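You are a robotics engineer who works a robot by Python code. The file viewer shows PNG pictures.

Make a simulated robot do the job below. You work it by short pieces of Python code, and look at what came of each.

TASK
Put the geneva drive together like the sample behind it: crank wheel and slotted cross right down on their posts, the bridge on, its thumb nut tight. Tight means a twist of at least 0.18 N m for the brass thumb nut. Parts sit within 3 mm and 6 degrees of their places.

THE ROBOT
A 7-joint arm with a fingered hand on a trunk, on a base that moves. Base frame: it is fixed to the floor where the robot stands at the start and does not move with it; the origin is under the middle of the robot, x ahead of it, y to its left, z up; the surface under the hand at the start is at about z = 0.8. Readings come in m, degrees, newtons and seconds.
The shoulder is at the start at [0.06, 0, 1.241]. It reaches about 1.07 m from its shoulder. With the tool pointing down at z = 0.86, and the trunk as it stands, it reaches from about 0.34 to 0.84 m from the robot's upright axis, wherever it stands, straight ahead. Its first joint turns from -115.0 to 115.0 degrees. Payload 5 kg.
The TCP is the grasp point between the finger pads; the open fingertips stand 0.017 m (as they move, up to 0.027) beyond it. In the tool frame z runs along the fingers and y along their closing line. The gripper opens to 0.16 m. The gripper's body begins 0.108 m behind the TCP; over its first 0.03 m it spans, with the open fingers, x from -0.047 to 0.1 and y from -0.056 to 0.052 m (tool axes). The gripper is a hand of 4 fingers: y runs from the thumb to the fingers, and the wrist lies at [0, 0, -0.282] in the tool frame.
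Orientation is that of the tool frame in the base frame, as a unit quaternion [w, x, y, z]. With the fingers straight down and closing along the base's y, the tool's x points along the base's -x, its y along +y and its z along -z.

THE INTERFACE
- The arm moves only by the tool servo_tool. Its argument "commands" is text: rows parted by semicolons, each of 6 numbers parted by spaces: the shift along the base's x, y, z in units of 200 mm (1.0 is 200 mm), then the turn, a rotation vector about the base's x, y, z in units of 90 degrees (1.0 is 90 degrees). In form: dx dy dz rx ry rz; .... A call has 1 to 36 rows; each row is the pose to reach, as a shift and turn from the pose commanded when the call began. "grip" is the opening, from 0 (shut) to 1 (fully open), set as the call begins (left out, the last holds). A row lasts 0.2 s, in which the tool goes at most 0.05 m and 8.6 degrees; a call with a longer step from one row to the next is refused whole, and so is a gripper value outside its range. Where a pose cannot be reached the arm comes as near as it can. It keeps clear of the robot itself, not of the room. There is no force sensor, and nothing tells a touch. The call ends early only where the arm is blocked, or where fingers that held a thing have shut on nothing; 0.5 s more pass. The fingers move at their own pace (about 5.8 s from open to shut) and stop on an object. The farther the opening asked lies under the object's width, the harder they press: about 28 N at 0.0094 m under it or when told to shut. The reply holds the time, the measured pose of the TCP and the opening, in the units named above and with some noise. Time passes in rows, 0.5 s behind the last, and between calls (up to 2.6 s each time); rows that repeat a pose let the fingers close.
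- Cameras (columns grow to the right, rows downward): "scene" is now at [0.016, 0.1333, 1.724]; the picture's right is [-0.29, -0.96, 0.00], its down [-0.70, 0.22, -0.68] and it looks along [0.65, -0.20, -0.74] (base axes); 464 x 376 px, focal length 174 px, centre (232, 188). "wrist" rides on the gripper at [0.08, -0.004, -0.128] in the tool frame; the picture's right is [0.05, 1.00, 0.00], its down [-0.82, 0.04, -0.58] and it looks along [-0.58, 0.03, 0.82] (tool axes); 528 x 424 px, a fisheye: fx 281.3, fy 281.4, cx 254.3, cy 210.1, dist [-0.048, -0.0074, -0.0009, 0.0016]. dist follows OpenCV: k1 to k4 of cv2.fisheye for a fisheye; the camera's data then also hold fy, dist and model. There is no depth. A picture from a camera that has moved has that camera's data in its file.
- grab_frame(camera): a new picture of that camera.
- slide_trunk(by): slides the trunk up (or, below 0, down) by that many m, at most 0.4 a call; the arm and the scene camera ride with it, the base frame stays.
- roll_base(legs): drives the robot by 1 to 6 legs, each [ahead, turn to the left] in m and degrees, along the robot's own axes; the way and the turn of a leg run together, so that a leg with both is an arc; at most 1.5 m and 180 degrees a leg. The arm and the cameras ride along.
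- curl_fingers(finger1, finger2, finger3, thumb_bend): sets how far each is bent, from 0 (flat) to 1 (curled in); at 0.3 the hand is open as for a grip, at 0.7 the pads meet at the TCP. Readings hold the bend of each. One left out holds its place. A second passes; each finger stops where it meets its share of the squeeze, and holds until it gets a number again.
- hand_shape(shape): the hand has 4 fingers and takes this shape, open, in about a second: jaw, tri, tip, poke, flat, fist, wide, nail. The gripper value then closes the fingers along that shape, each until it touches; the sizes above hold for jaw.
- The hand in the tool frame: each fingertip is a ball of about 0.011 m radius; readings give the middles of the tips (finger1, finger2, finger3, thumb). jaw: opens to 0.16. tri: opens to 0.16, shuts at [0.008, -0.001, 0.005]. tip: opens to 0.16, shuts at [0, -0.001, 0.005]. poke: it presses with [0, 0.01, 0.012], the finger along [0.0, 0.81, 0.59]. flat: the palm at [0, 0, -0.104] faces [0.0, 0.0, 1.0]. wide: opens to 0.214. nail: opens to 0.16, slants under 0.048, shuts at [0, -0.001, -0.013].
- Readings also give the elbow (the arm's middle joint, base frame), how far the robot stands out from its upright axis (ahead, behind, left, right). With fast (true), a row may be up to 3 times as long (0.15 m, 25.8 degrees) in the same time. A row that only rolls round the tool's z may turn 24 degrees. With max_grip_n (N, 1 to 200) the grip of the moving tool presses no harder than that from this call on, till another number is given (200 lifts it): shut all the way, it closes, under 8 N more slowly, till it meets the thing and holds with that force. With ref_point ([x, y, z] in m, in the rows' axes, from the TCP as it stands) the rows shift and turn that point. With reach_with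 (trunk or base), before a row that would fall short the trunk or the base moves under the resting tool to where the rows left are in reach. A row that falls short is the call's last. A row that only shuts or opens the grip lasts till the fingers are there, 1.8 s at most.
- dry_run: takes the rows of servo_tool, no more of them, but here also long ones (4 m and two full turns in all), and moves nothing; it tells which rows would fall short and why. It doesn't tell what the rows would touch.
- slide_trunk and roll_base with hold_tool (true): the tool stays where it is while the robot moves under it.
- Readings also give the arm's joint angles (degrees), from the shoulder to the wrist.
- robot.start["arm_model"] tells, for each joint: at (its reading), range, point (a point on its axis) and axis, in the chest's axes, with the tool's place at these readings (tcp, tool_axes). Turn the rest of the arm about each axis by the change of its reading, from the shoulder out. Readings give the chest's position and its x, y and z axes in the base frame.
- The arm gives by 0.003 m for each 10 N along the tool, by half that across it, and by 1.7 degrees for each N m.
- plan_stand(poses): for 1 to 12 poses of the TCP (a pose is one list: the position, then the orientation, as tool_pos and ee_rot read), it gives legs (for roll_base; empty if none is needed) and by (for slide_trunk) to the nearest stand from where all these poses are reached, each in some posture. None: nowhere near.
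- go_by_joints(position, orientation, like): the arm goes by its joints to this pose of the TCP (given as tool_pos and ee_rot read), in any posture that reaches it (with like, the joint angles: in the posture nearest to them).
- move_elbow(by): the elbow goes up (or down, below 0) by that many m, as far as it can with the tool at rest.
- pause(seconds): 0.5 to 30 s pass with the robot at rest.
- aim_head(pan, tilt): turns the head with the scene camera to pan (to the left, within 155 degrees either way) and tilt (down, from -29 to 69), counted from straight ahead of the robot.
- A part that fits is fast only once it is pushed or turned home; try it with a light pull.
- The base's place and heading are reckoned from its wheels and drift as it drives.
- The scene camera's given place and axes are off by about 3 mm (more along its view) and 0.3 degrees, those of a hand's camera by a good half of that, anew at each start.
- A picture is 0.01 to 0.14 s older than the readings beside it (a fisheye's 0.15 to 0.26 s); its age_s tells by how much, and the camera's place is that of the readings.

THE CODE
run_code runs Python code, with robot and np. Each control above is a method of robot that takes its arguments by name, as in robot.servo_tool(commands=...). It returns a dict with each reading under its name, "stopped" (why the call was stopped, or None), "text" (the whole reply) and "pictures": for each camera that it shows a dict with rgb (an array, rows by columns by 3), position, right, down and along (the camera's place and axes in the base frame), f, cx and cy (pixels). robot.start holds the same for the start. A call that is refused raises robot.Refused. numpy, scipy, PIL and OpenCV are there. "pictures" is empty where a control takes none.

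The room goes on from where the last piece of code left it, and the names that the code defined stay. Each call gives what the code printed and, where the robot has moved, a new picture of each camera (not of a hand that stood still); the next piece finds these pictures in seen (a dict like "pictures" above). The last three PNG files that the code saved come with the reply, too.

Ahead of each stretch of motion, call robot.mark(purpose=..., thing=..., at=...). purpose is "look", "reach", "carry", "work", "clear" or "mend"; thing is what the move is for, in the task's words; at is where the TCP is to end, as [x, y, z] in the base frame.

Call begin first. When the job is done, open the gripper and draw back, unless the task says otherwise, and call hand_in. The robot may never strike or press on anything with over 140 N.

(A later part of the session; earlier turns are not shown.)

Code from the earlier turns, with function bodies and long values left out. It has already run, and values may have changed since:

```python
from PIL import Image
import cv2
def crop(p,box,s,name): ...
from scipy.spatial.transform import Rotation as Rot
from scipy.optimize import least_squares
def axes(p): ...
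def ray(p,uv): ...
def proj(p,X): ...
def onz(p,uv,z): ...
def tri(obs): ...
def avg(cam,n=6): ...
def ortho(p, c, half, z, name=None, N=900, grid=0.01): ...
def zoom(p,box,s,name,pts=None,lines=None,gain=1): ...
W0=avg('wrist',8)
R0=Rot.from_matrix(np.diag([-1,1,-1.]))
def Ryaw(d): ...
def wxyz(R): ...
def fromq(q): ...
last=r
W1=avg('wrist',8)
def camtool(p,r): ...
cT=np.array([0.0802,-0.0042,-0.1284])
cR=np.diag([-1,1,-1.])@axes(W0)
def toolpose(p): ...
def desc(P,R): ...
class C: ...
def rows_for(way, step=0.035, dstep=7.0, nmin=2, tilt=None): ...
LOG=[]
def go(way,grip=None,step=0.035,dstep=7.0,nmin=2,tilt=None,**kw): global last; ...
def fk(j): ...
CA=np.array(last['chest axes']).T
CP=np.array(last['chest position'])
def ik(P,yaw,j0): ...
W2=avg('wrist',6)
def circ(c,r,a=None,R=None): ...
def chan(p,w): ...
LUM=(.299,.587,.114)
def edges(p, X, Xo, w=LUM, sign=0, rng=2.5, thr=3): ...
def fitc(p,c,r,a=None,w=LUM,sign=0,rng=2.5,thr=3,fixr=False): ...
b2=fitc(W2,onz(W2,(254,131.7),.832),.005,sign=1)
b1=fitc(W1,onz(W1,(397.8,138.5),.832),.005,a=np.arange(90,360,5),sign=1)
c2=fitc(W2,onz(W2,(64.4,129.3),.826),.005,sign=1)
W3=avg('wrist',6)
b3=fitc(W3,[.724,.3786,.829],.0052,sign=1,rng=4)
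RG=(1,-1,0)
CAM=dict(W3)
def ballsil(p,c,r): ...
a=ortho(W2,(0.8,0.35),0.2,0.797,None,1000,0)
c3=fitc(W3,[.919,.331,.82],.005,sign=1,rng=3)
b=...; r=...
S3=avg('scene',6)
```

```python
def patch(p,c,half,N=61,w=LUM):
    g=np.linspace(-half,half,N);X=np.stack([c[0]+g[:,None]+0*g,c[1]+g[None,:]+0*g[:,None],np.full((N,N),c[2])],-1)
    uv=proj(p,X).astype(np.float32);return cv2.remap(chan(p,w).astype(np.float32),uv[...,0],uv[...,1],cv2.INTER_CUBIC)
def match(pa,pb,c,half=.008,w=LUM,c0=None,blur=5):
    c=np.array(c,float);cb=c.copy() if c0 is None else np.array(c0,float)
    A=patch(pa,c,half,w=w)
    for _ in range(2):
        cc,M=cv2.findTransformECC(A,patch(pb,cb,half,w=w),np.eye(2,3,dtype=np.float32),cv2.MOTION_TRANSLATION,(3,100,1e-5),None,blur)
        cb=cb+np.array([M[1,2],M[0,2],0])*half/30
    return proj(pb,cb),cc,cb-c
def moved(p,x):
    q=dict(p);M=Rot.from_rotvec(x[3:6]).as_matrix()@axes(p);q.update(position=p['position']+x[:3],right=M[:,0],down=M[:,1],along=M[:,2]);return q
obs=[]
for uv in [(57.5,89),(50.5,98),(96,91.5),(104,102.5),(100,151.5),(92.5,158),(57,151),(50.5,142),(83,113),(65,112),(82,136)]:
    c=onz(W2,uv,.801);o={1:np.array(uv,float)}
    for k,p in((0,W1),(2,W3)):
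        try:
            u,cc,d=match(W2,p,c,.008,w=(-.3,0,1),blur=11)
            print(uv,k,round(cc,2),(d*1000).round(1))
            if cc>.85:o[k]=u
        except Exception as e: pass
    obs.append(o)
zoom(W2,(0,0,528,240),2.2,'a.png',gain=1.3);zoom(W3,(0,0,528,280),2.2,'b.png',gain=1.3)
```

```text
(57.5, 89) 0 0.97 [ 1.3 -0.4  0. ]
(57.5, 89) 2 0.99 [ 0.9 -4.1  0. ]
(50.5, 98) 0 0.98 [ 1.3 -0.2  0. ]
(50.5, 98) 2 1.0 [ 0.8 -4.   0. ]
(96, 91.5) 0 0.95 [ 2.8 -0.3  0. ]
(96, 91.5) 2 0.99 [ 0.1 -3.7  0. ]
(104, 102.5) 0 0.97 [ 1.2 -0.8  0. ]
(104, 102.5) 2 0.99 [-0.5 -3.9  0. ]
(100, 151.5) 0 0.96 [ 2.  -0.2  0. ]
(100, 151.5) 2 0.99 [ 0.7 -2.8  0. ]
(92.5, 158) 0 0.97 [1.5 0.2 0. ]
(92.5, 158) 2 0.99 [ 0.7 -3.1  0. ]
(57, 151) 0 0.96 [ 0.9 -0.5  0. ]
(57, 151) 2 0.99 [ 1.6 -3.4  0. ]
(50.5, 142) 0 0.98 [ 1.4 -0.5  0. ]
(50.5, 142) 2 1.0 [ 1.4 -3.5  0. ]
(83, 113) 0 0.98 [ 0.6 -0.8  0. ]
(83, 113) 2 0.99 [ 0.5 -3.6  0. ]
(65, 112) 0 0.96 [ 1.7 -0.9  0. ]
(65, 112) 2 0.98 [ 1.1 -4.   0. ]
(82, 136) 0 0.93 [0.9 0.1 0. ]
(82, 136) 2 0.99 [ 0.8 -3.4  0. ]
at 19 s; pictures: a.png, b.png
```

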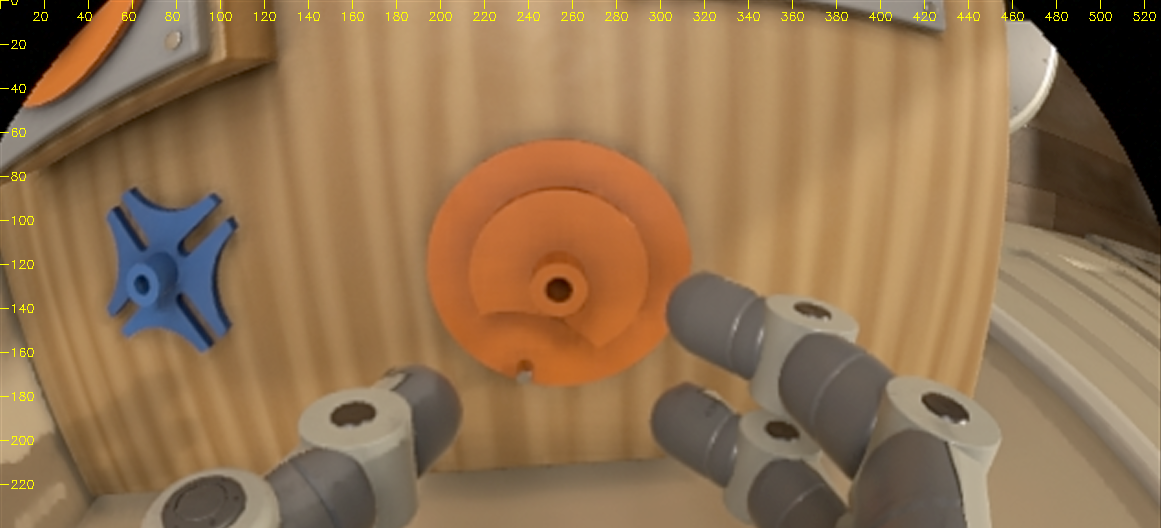

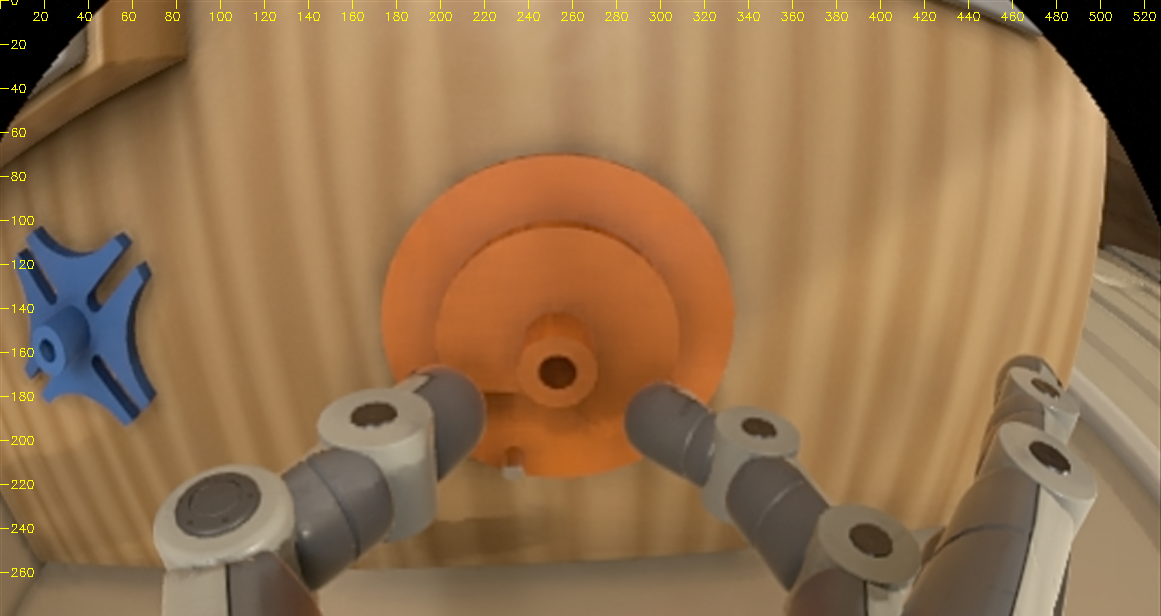

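```python
C.p=C.p+[-.0004,-.001,-.0017]
_rows=rows_for
def go(way,grip=None,step=0.035,dstep=7.0,nmin=2,tilt=None,dwell=0,**kw):
    global last
    txt,q,R,n=rows_for(way,step,dstep,nmin,tilt)
    txt+=(';'+txt.split(';')[-1])*dwell
    if grip is not None: kw['grip']=grip
    last=r=robot.servo_tool(commands=txt,**kw)
    C.p=q[:3].copy();C.yaw=q[3];C.R=R
    LOG.append((C.p.copy(),R,r))
    print('rows',n,'stopped',r['stopped'],'cmd',desc(C.p,C.R),'tool',desc(np.array(r['tool_pos']),fromq(r['ee_rot'])),'w',r['grip_width'],'t',r['clock'])
    p,R=fk(r['joint angles']);print(' fk',desc(CA@p+CP,Rot.from_matrix(CA@R)))
    print(' j',r['joint angles'],'tips',r['fingertips'],r['bend'],'chest',r['chest position'])
    return r
def rel(dx=0,dy=0,dz=0,dyaw=0): return [C.p[0]+dx,C.p[1]+dy,C.p[2]+dz,C.yaw+dyaw]
def shot(n=5):
    p=avg('wrist',n);p['cmd']=(C.p.copy(),C.R);p['read']=last;print(' cam',desc(*toolpose(p)));return p
np.set_printoptions(suppress=True,precision=4,linewidth=160)
go([rel(-.0007,-.0023,-.0245)],nmin=5,dwell=2)
W4=shot()
for z in (.798,.803,.808):
    print(z,fitc(W3,[.723,.376,z],.057,a=np.arange(160,360,3),w=RG,sign=-1,rng=6),fitc(W4,[.723,.376,z],.057,a=np.arange(180,335,3),w=RG,sign=-1,rng=8))
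for z in (.826,.831,.836):
    print(z,onz(W3,proj(W3,b3[0]),z),onz(W4,proj(W4,fitc(W4,[.7226,.376,.8305],.0052,sign=1,rng=4)[0]),z))
ds=[match(W3,W4,onz(W3,o[2],.803),.008,w=(-.3,0,1),blur=11)[2] for o in obs[2:6]];print(np.array(ds)*1000)
zoom(W4,(150,60,360,250),5,'a.png')
```

```text
rows 5 stopped None cmd (array([0.7217, 0.3767, 0.8318]), array([78.,  0., -0.])) tool (array([0.7217, 0.3779, 0.8344]), array([77.82, -0.23, -0.11])) w 0.0362 t 20.2
 fk (array([0.7218, 0.3757, 0.8352]), array([77.72, -0.18, -0.09]))
 j [11.6, 56.1, 3.0, 91.1, -14.7, 38.1, -148.9] tips [[0.0298, 0.1247, -0.0154], [-0.0001, 0.0271, 0.006], [-0.0304, 0.1248, -0.0146], [0.0001, -0.0292, 0.0047]] [0.01, 0.62, 0.02, 0.61] chest [0.1373, 0.0929, 1.242]
 cam (array([0.7226, 0.3769, 0.8339]), array([77.68, -0.26,  0.01]))
0.798 (array([0.7228, 0.3773, 0.798 ]), np.float64(0.05891443893875783), 0.15, 67) (array([0.7232, 0.3793, 0.798 ]), np.float64(0.05936236613658008), 0.2, 52)
0.803 (array([0.7224, 0.3752, 0.803 ]), np.float64(0.05734040508132655), 0.15, 67) (array([0.7227, 0.3768, 0.803 ]), np.float64(0.05754139053661717), 0.19, 52)
0.808 (array([0.7221, 0.3731, 0.808 ]), np.float64(0.05576831153069863), 0.15, 67) (array([0.7223, 0.3743, 0.808 ]), np.float64(0.05574455509230462), 0.2, 52)
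0.826 [0.723  0.3781 0.826 ] [0.7234 0.3807 0.826 ]
0.831 [0.7225 0.3756 0.831 ] [0.7228 0.3776 0.831 ]
0.836 [0.7221 0.3731 0.836 ] [0.7223 0.3746 0.836 ]
[[1.6303 1.5484 0.    ]
 [1.7729 1.855  0.    ]
 [2.1868 2.4041 0.    ]
 [2.2667 2.437  0.    ]]
at 20 s; pictures: scene, wrist, a.png
```

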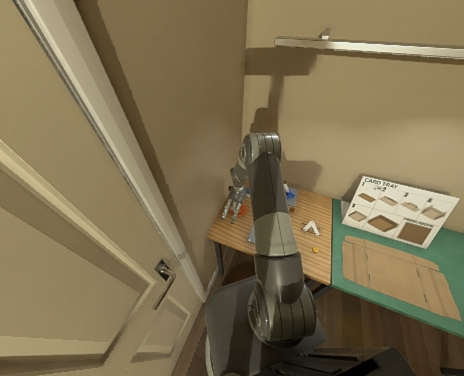

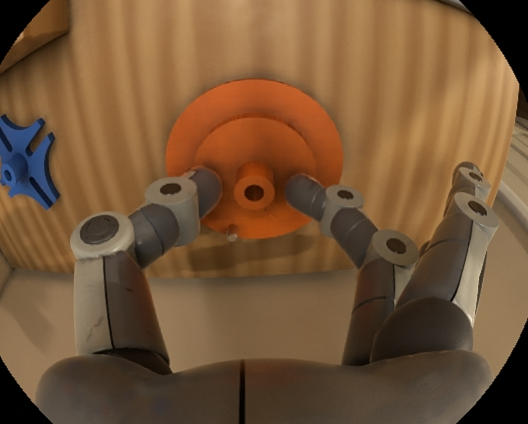

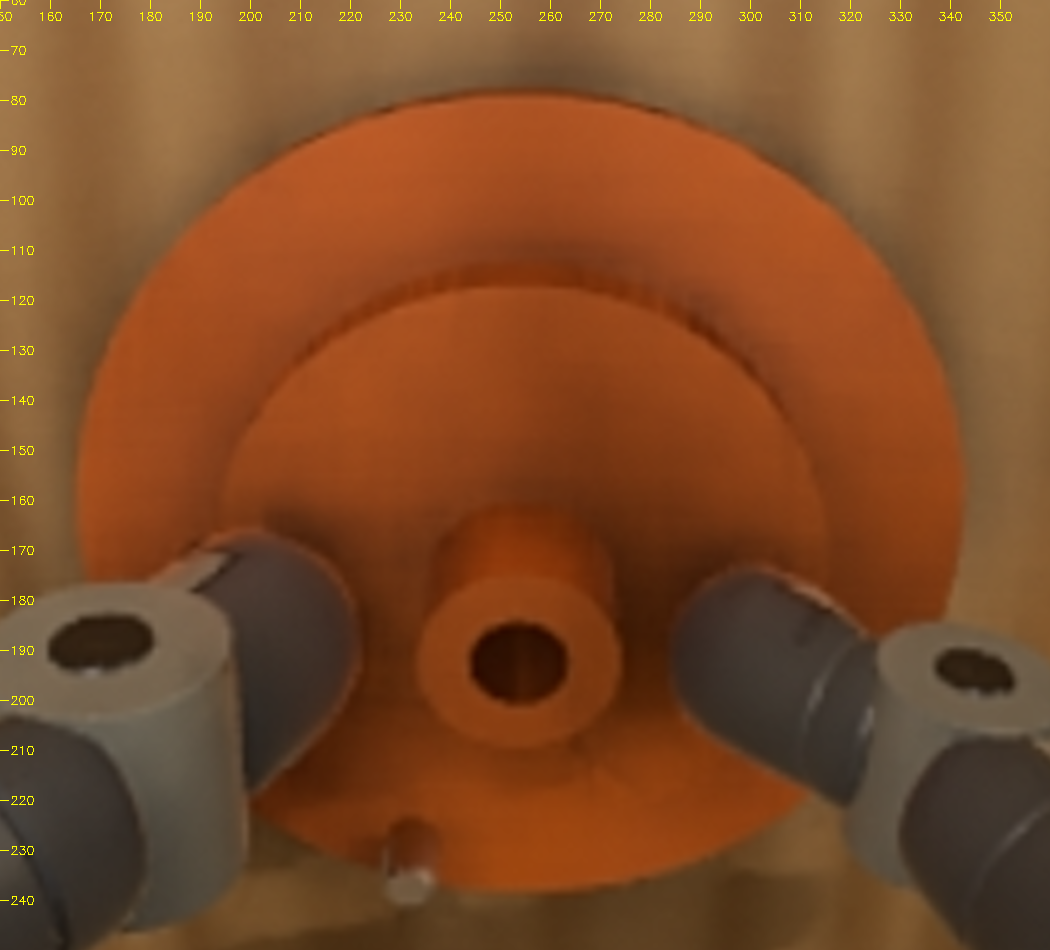

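```python
go([rel(0,0,.0035),rel(-.0012,-.0024,.0038)],nmin=3)
go([rel()],nmin=1,grip=0.0,max_grip_n=25,dwell=2)
W5=shot()
print(fitc(W5,[.7223,.3743,.808],.0557,a=np.arange(180,335,3),w=RG,sign=-1,rng=8),fitc(W5,[.7224,.375,.835],.0052,sign=1,rng=4))
zoom(W5,(150,60,360,250),5,'a.png')
```

```text
rows 3 stopped None cmd (array([0.7205, 0.3743, 0.8356]), array([78.,  0., -0.])) tool (array([0.7215, 0.3746, 0.8356]), array([77.82, -0.09,  0.07])) w 0.0354 t 21.3
 fk (array([0.7205, 0.3742, 0.8372]), array([77.81, -0.11,  0.03]))
 j [11.9, 55.7, 3.2, 91.6, -14.7, 38.0, -149.1] tips [[0.0298, 0.1247, -0.0154], [0.0001, 0.0294, 0.006], [-0.0304, 0.1248, -0.0146], [-0.0006, -0.0312, 0.0038]] [0.01, 0.61, 0.02, 0.61] chest [0.1377, 0.0932, 1.2419]
rows 1 stopped None cmd (array([0.7205, 0.3743, 0.8356]), array([78.,  0., -0.])) tool (array([0.7214, 0.3746, 0.8355]), array([77.82, -0.09,  0.07])) w 0.0175 t 23.4
 fk (array([0.7194, 0.3738, 0.8362]), array([77.76,  0.06, -0.03]))
 j [11.9, 55.8, 3.2, 91.6, -14.7, 38.1, -149.1] tips [[0.0303, 0.1037, -0.0006], [-0.0006, 0.0169, 0.0053], [-0.0291, 0.1042, -0.0003], [-0.0003, -0.0192, 0.0027]] [0.19, 0.67, 0.19, 0.66] chest [0.1377, 0.0932, 1.2419]
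 cam (array([0.7205, 0.375 , 0.836 ]), array([77.72, -0.04,  0.11]))
(array([0.721 , 0.3756, 0.808 ]), np.float64(0.0562034237830658), 0.19, 52) (array([0.7208, 0.3768, 0.835 ]), np.float64(0.005270529973464975), 0.17, 72)
at 23 s; pictures: scene, wrist, a.png
```

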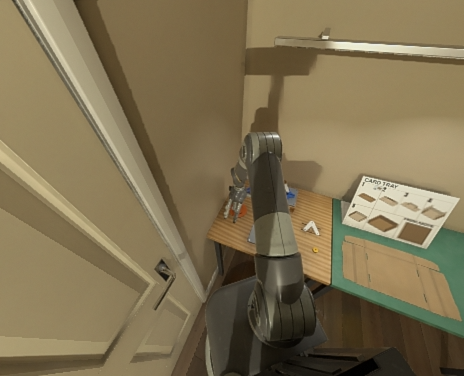

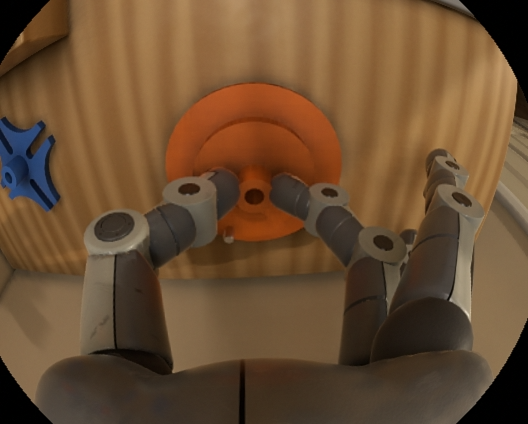

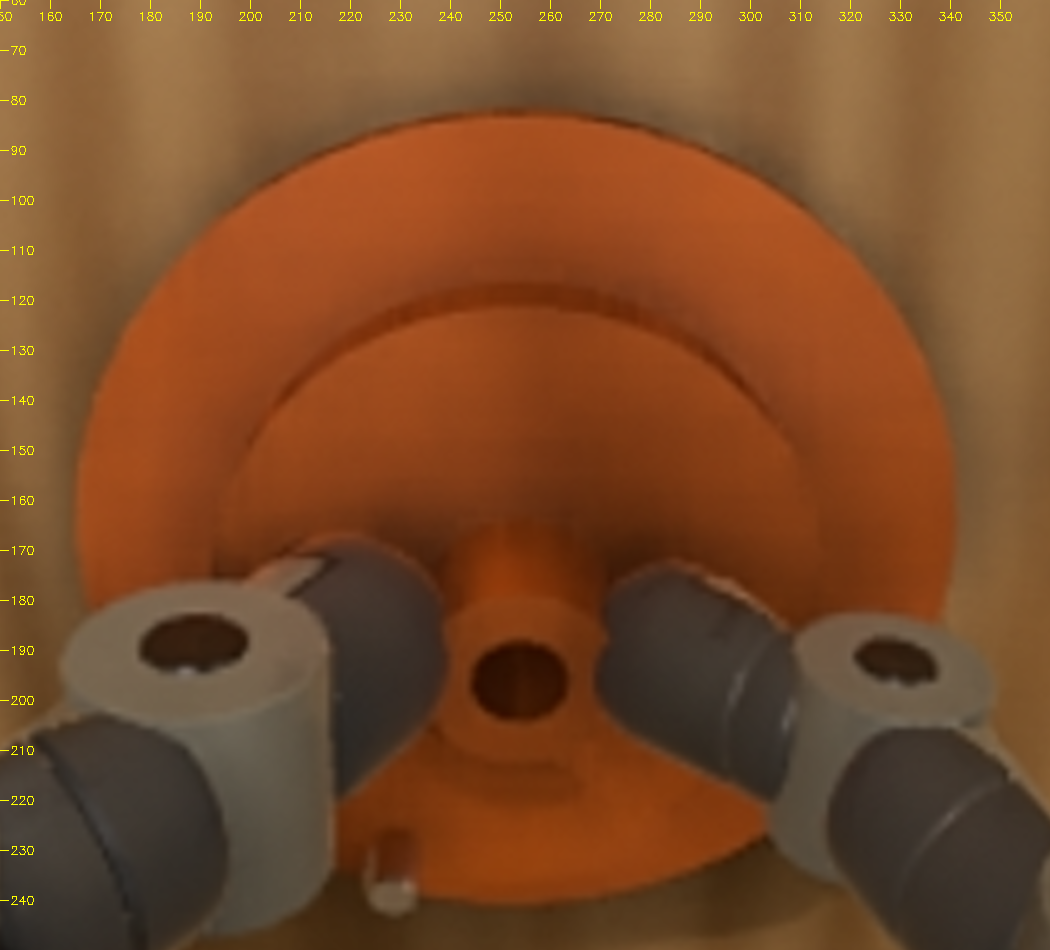

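```python
robot.mark(purpose='carry',thing='crank wheel',at=[0.591,0.194,0.846])
go([rel(0,0,.03)],nmin=4)
W6=shot()
zoom(W6,(150,60,360,250),5,'a.png')
```

```text
rows 4 stopped None cmd (array([0.7205, 0.3743, 0.8656]), array([78.,  0., -0.])) tool (array([0.721 , 0.3742, 0.8667]), array([77.82, -0.09,  0.07])) w 0.0175 t 24.8
 fk (array([0.7199, 0.375 , 0.8675]), array([77.87, -0.12,  0.03]))
 j [12.1, 52.2, 3.6, 92.9, -15.5, 40.6, -149.7] tips [[0.0309, 0.0938, 0.0037], [-0.0006, 0.0169, 0.0053], [-0.0297, 0.0963, 0.0046], [-0.0003, -0.0192, 0.0027]] [0.28, 0.67, 0.27, 0.66] chest [0.1377, 0.0932, 1.2419]
 cam (array([0.7205, 0.3757, 0.8665]), array([77.8 , -0.05, -0.09]))
at 25 s; pictures: scene, wrist, a.png
```

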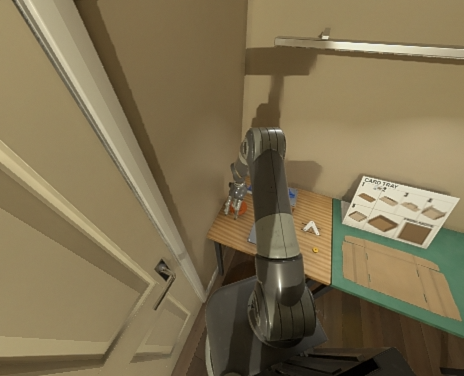

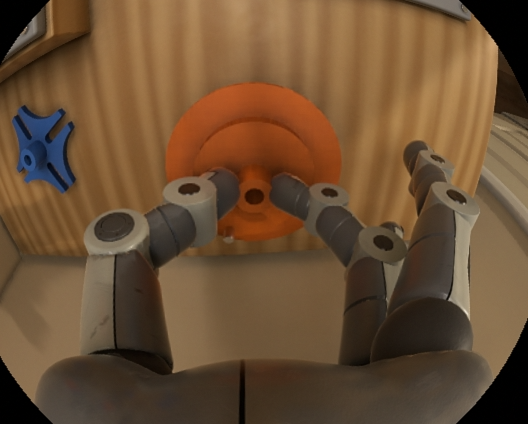

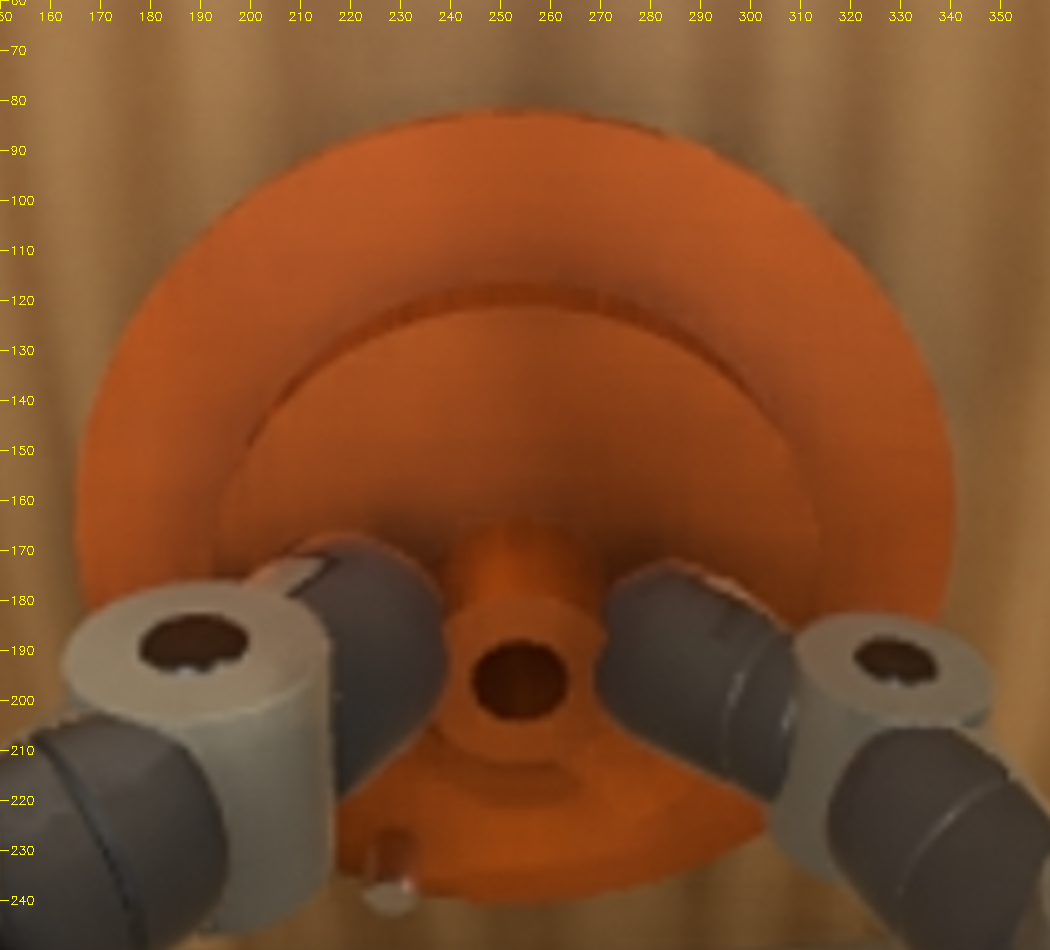

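```python
PL=np.array([.591,.1945,.853]);PR=np.array([.585,.124,.853]);PS=np.array([.651,.153,.865])
def camat(P,yaw):
    R=Ryaw(yaw);M=R.as_matrix()@cR;q=dict(W6);q.update(position=np.array(P)+R.apply(cT),right=M[:,0],down=M[:,1],along=M[:,2]);return q
print(proj(camat([.635,.262,.925],-22),[PL,PL-[0,0,.043],PR,PS,PS-[0,0,.05]]))
go([[.70,.35,.905,55],[.635,.262,.925,-22]],dwell=1)
W7=shot()
zoom(W7,(0,0,330,220),3.5,'a.png',pts=[PL,PR,PS])
```

```text
[[153.0431 124.6283]
 [168.165  110.1317]
 [ 87.6387 151.0763]
 [141.4902 208.0225]
 [157.2905 179.7923]]
rows 18 stopped None cmd (array([0.635, 0.262, 0.925]), array([-22.,   0.,  -0.])) tool (array([0.6345, 0.2615, 0.9252]), array([-21.68,   0.23,   0.04])) w 0.0175 t 28.8
 fk (array([0.6337, 0.2621, 0.9256]), array([-21.71,   0.16,  -0.02]))
 j [0.2, 36.4, -20.2, 118.1, 15.7, 34.4, -81.0] tips [[0.0309, 0.0938, 0.0037], [-0.0006, 0.0169, 0.0053], [-0.0297, 0.0963, 0.0046], [-0.0003, -0.0192, 0.0027]] [0.28, 0.67, 0.27, 0.66] chest [0.1377, 0.0932, 1.2424]
 cam (array([0.6343, 0.2623, 0.925 ]), array([-21.88,   0.22,  -0.02]))
at 29 s; pictures: scene, wrist, a.png
```

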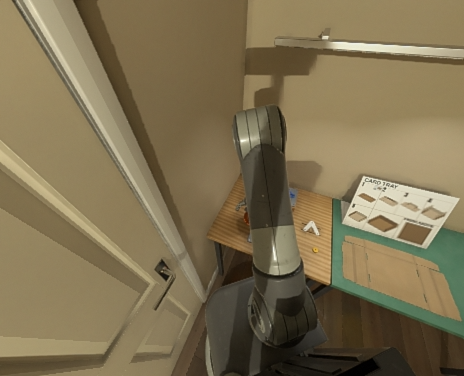

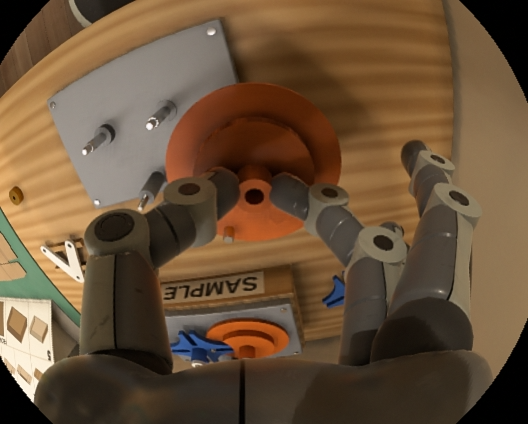

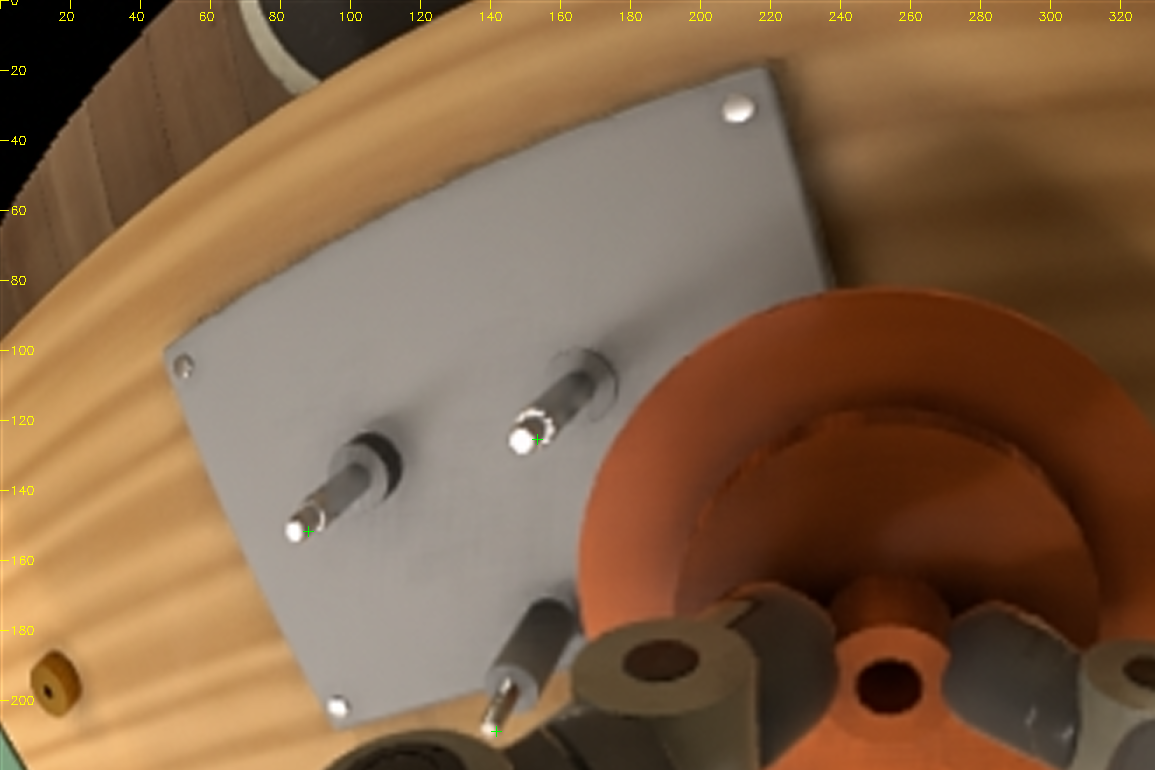

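```python
zoom(W7,(75,90,185,165),11,'a.png')
zoom(W7,(85,160,175,220),11,'b.png')
ortho(W7,(0.595,0.16),0.115,0.81,'c.png',1150,0.01)
```

```text
at 29 s; pictures: a.png, b.png, c.png
```

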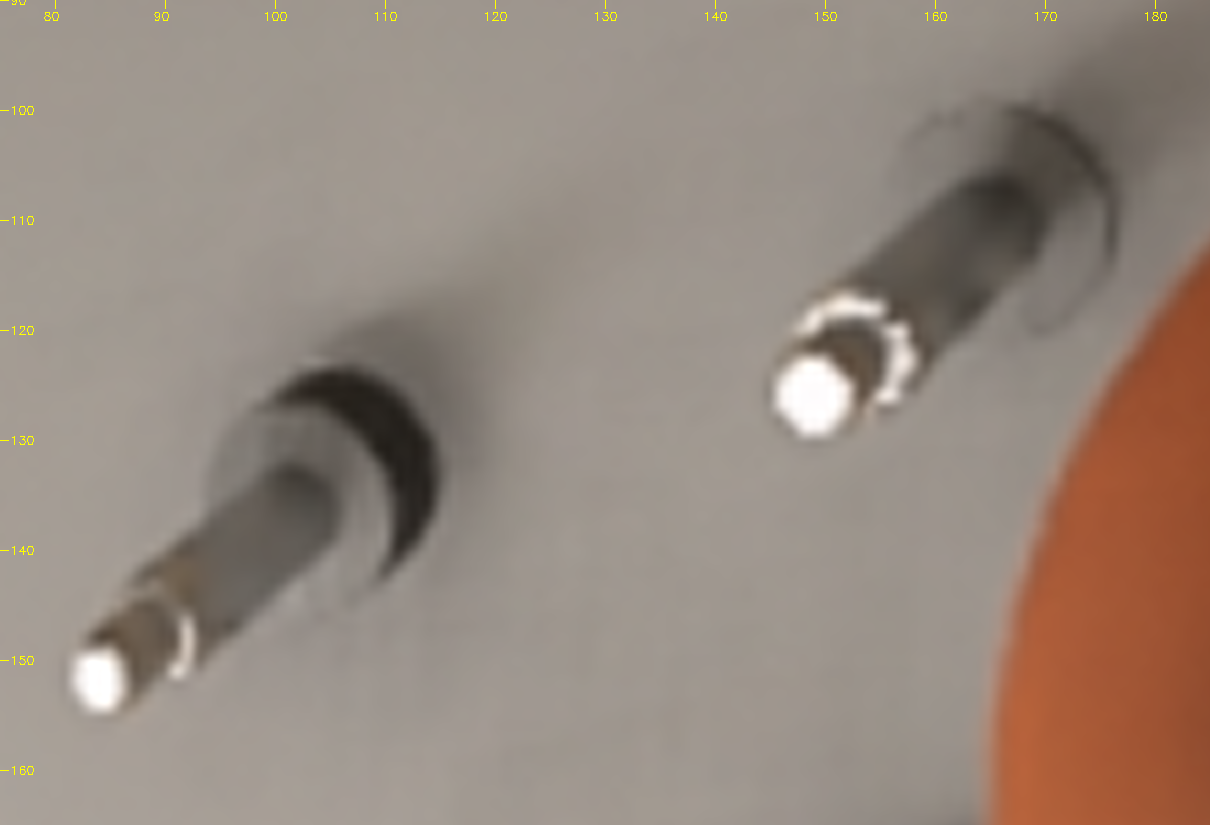

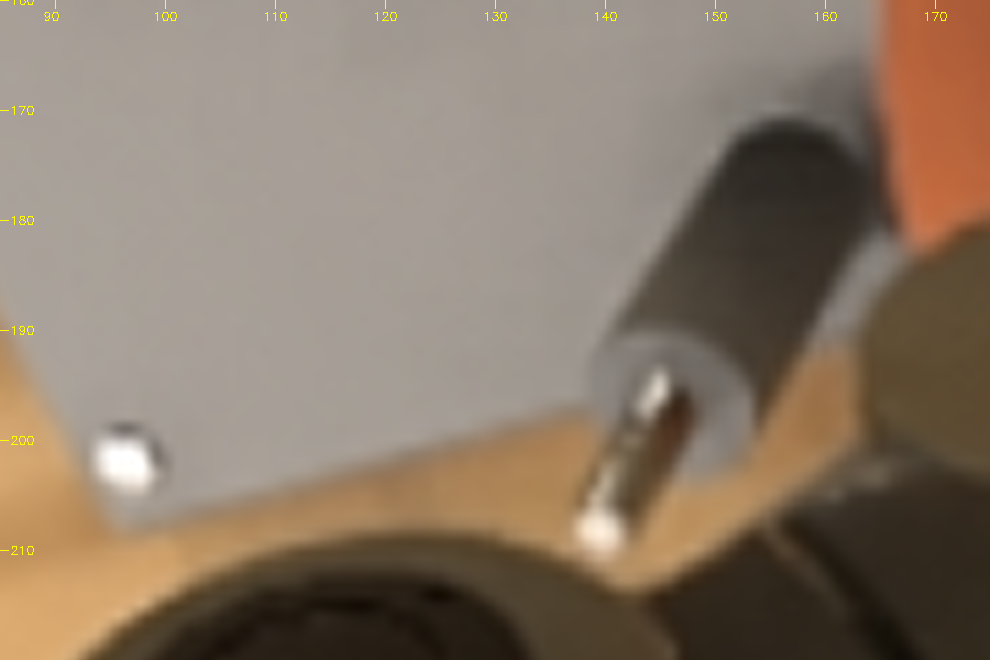

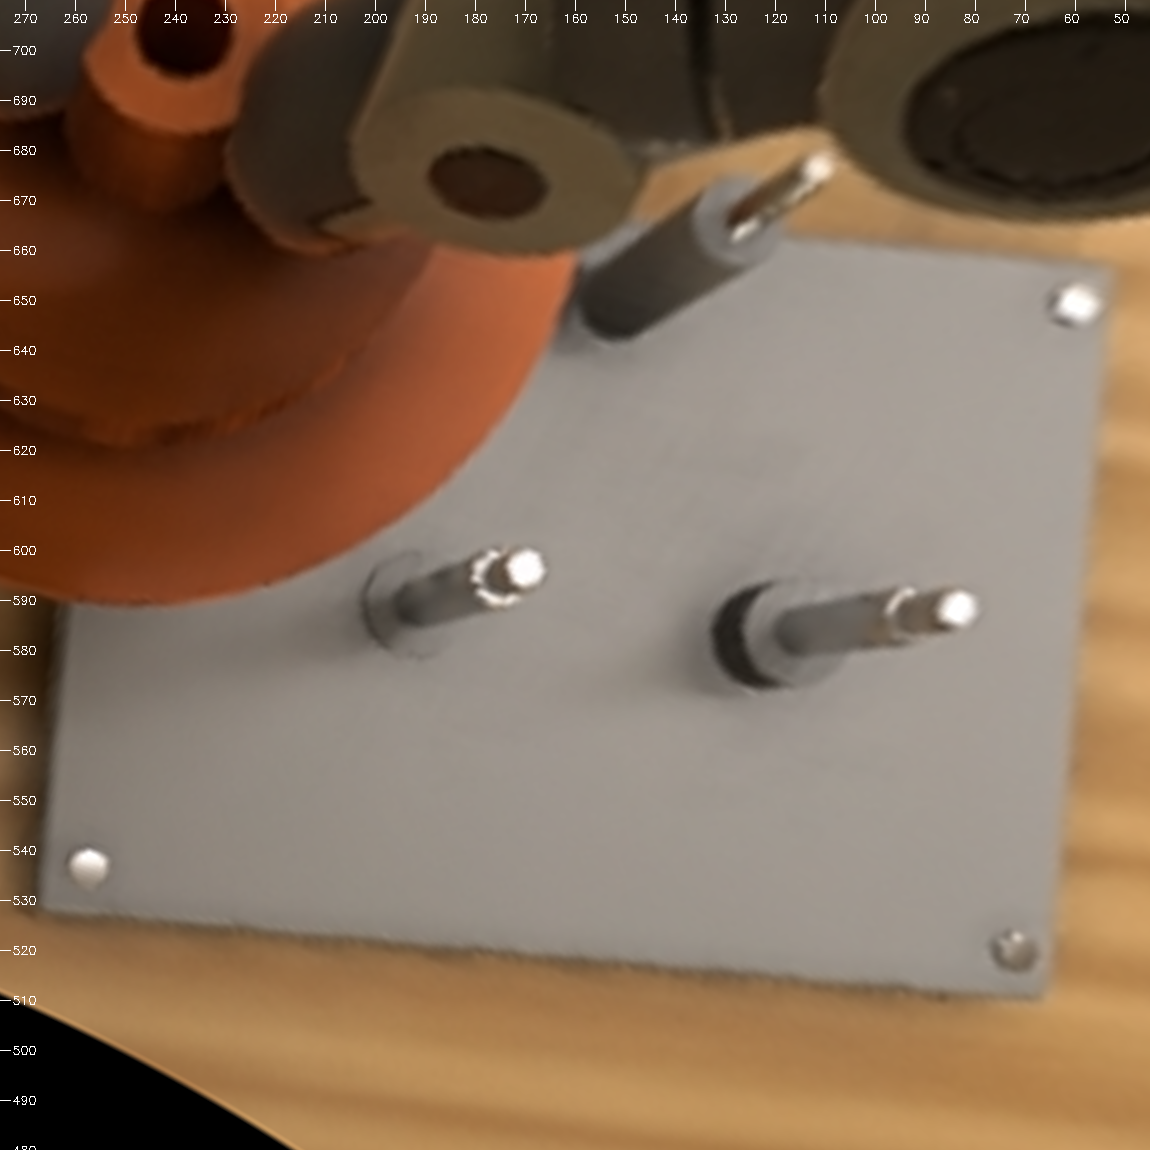

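```python
def prior(p):
    P,R=toolpose(p)
    if 'read' in p:
        P=(P+np.array(p['read']['tool_pos']))/2;R=Rot.concatenate([R,fromq(p['read']['ee_rot'])]).mean()
    return P,R
def mkcam(p,P,R,m):
    M=R.as_matrix()@Rot.from_rotvec(m[3:]).as_matrix()@cR;q=dict(p);q.update(position=P+R.apply(cT+m[:3]),right=M[:,0],down=M[:,1],along=M[:,2]);return q
M0=dict(cx=.5935,cy=.159,phi=np.radians(-4.8),zt=.808,zs=.81,a=.0735,b=.101,sa=.065,sb=.093,Lx=-.006,Ly=.0355,Rx=-.006,Ry=-.0355,zp=.853,Sx=.058,Sy=0,zS=.866,zpil=.845,zcol=.818)
def PW(M,x,y,z):
    c,s=np.cos(M['phi']),np.sin(M['phi']);x,y,z=np.broadcast_arrays(x,y,z);return np.stack([M['cx']+c*x-s*y,M['cy']+s*x+c*y,z],-1)
def feat(M,n):
    if n in('NL','NR','FL','FR'): return PW(M,M['sa']*(1 if n[0]=='F' else -1),M['sb']*(1 if n[1]=='L' else -1),M['zs'])
    k,z={'L':('L','zp'),'R':('R','zp'),'S':('S','zS'),'pil':('S','zpil'),'col':('R','zcol'),'L0':('L','zs'),'S0':('S','zt')}[n]
    return PW(M,M[k+'x'],M[k+'y'],M[z])
def edgeX(M,e,t,o=0):
    if e in 'FN': return PW(M,(M['a']+o)*(1 if e=='F' else -1),t,M['zt'])
    return PW(M,t,(M['b']+o)*(1 if e=='L' else -1),M['zt'])
VIEWS={}
W0['read']=robot.start
VIEWS['W0']=dict(p=W0,sp=.003,sr=.4,pts={'NR':(278.1,79.8),'NL':(388.6,105.2),'FL':(367.2,173.2),'FR':(264.8,156.7),'S':(325.6,175.5),'R':(312.3,130.3),'L':(355.8,138.6)},E=[])
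VIEWS['W1']=dict(p=W1,sp=.0015,sr=.2,pts={'NL':(342.2,12.6),'FL':(326.7,89.8),'FR':(203.8,72),'S':(267.2,77.3),'R':(247.4,28.4),'L':(302,37.2)},E=[])
VIEWS['W7']=dict(p=W7,sp=.0007,sr=.12,pts={'NL':proj(W7,[.5366,.2573,.81]),'NR':proj(W7,[.5199,.0722,.81]),'FR':(96.4,202),'S':(139.5,208.3),'R':(84.1,151.8),'L':(148.9,126),'pil':(146,196.9),'col':(102.1,136.3),'L0':(165.9,110.2)},E=[])
def BA(show=True):
    global M,MOUNT,CAM
    ks=list(M0);vs=list(VIEWS.values());pr=[prior(v['p']) for v in vs];nk=len(ks)
    def un(x):
        M=dict(zip(ks,x[:nk]));m=x[nk:nk+6];cams=[]
        for i,v in enumerate(vs):
            d=x[nk+6+6*i:nk+12+6*i];P=pr[i][0]+d[:3];R=Rot.from_rotvec(d[3:])*pr[i][1];cams.append((mkcam(v['p'],P,R,m),d,P,R))
        return M,m,cams
    def f(x):
        M,m,cams=un(x);r=[m[:3]/.0015,m[3:]/np.radians(.17),[(M['zs']-M['zt']-.0015)/.001]]
        for v,(c,d,P,R) in zip(vs,cams):
            r+=[d[:3]/v['sp'],d[3:]/np.radians(v['sr'])]
            for n,uv in v['pts'].items(): r.append((proj(c,feat(M,n))-uv)/.3)
            for e,t,u,nn in v['E']: r.append(((proj(c,edgeX(M,e,t))-u)*nn).sum(1)/(.3*np.sqrt(len(t)/3)))
        return np.concatenate(r)
    s=least_squares(f,np.r_[[M0[k] for k in ks],np.zeros(6+6*len(vs))],x_scale=1e-3,loss='soft_l1',f_scale=2)
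    M,MOUNT,cams=un(s.x)
    for (k,v),(c,d,P,R) in zip(VIEWS.items(),cams):
        v['cam']=c;v['P']=P;v['R']=R
        if show: print(k,(d[:3]*1000).round(1),np.degrees(d[3:]).round(2),{n:(proj(c,feat(M,n))-uv).round(1).tolist() for n,uv in v['pts'].items()},[(e,((proj(c,edgeX(M,e,t))-u)*nn).sum(1).mean().round(2)) for e,t,u,nn in v['E']])
    print({k:round(float(x),4) for k,x in M.items()});print('mount',MOUNT[:3]*1000,np.degrees(MOUNT[3:]))
    print('L',feat(M,'L'),'R',feat(M,'R'),'S',feat(M,'S'))
def intool(p): return mkcam(p,np.zeros(3),Rot.identity(),MOUNT)
def inhand(p): return mkcam(p,np.zeros(3),R0,MOUNT)   # frame of a hand at yaw 0, origin TCP, z up
BA()
for p in (W4,W5,W7):
    h=inhand(p);dz=0.0012 if p is W4 else 0
    rim=fitc(h,[0,0,-.028+dz],.056,a=np.arange(105,255,3),w=RG,sign=-1,rng=6);bo=fitc(h,[0.001,0,-.0005+dz],.0052,sign=1,rng=5);print(rim,bo)
q=onz(inhand(W6),(228.3,239.3),-.0178)-rim[0];print(np.hypot(*q[:2]),np.degrees(np.arctan2(q[1],q[0])))
d=feat(M,'R')-feat(M,'L');print(np.degrees(np.arctan2(d[1],d[0])),np.linalg.norm(d))
```

```text
W0 [-1.   1.2  2.8] [-0.31  0.05 -0.18] {'NR': [-0.1, -0.3], 'NL': [-0.4, 0.1], 'FL': [-0.1, -0.1], 'FR': [0.0, 0.0], 'S': [0.1, -0.0], 'R': [-0.1, -0.1], 'L': [0.9, 0.5]} []
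W1 [-0.6 -0.6 -0.7] [ 0.01  0.08 -0.23] {'NL': [0.0, 0.3], 'FL': [0.1, -0.0], 'FR': [0.1, -0.5], 'S': [0.0, 0.5], 'R': [-0.0, -0.1], 'L': [-0.2, -0.1]} []
W7 [0.2 0.1 0. ] [-0.03 -0.03  0.12] {'NL': [0.1, -0.1], 'NR': [-0.2, -0.0], 'FR': [0.4, 0.3], 'S': [-0.1, -0.1], 'R': [0.1, -0.0], 'L': [0.0, -0.2], 'pil': [-0.1, -0.1], 'col': [0.1, 0.1], 'L0': [-0.2, 0.2]} []
{'cx': 0.5937, 'cy': 0.1593, 'phi': -0.0862, 'zt': 0.8107, 'zs': 0.8122, 'a': 0.0661, 'b': 0.0803, 'sa': 0.0648, 'sb': 0.0924, 'Lx': -0.0069, 'Ly': 0.0328, 'Rx': -0.0069, 'Ry': -0.037, 'zp': 0.8576, 'Sx': 0.0568, 'Sy': -0.0025, 'zS': 0.8664, 'zpil': 0.848, 'zcol': 0.8212}
mount [ 0.1538  0.2736 -0.0026] [ 0.0657 -0.0148 -0.0449]
L [0.5896 0.1926 0.8576] R [0.5836 0.123  0.8576] S [0.65   0.152  0.8664]
(array([-0.0022,  0.    , -0.0268]), np.float64(0.05607899070308626), 0.2, 50) (array([-0.0016, -0.    ,  0.0007]), np.float64(0.005213730058344381), 0.17, 72)
(array([ 0.0005, -0.0002, -0.028 ]), np.float64(0.05623092008803146), 0.18, 50) (array([ 0.0015,  0.0002, -0.0005]), np.float64(0.0052488878069287025), 0.17, 72)
(array([-0.0007, -0.0003, -0.028 ]), np.float64(0.055487321623088934), 0.32, 50) (array([ 0.0014,  0.0003, -0.0005]), np.float64(0.005170905759490668), 0.18, 72)
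0.05129168341851551 -16.661249939735864
-94.93007832347067 0.06982077910338441
at 29 s; pictures: none, as the robot has not moved
```

```python
go([[.600,.207,.918,-68],[.5898,.1928,.901,-78.3]],dwell=2)
W8=shot()
c=mkcam(W8,*prior(W8),MOUNT)
M['a']=M0['a']=.0735;M['b']=M0['b']=.101
zoom(c,(60,0,460,330),3,'a.png',pts=[feat(M,n) for n in('NL','NR','FL','FR','L','R','S')])
a=ortho(inhand(W6),(0,0),.07,-.028,None,900,0);b=ortho(inhand(W8),(0,0),.07,-.028,None,900,0)
Image.fromarray(np.hstack([a[:,:450],b[:,450:]])).save('b.png')
```

```text
rows 10 stopped None cmd (array([0.5898, 0.1928, 0.901 ]), array([-78.3,   0. ,  -0. ])) tool (array([0.5898, 0.1928, 0.9014]), array([-78.07,  -0.13,   0.34])) w 0.0175 t 31.3
 fk (array([0.589 , 0.1918, 0.902 ]), array([-78.06,  -0.14,   0.23]))
 j [-1.5, 37.4, -29.6, 128.4, 38.8, 28.8, -50.9] tips [[0.0309, 0.0938, 0.0037], [-0.0006, 0.0169, 0.0053], [-0.0297, 0.0963, 0.0046], [-0.0003, -0.0192, 0.0027]] [0.28, 0.67, 0.27, 0.66] chest [0.1377, 0.0931, 1.2418]
 cam (array([0.5885, 0.192 , 0.9015]), array([-78.23,  -0.05,   0.27]))
at 31 s; pictures: scene, wrist, a.png, b.png
```

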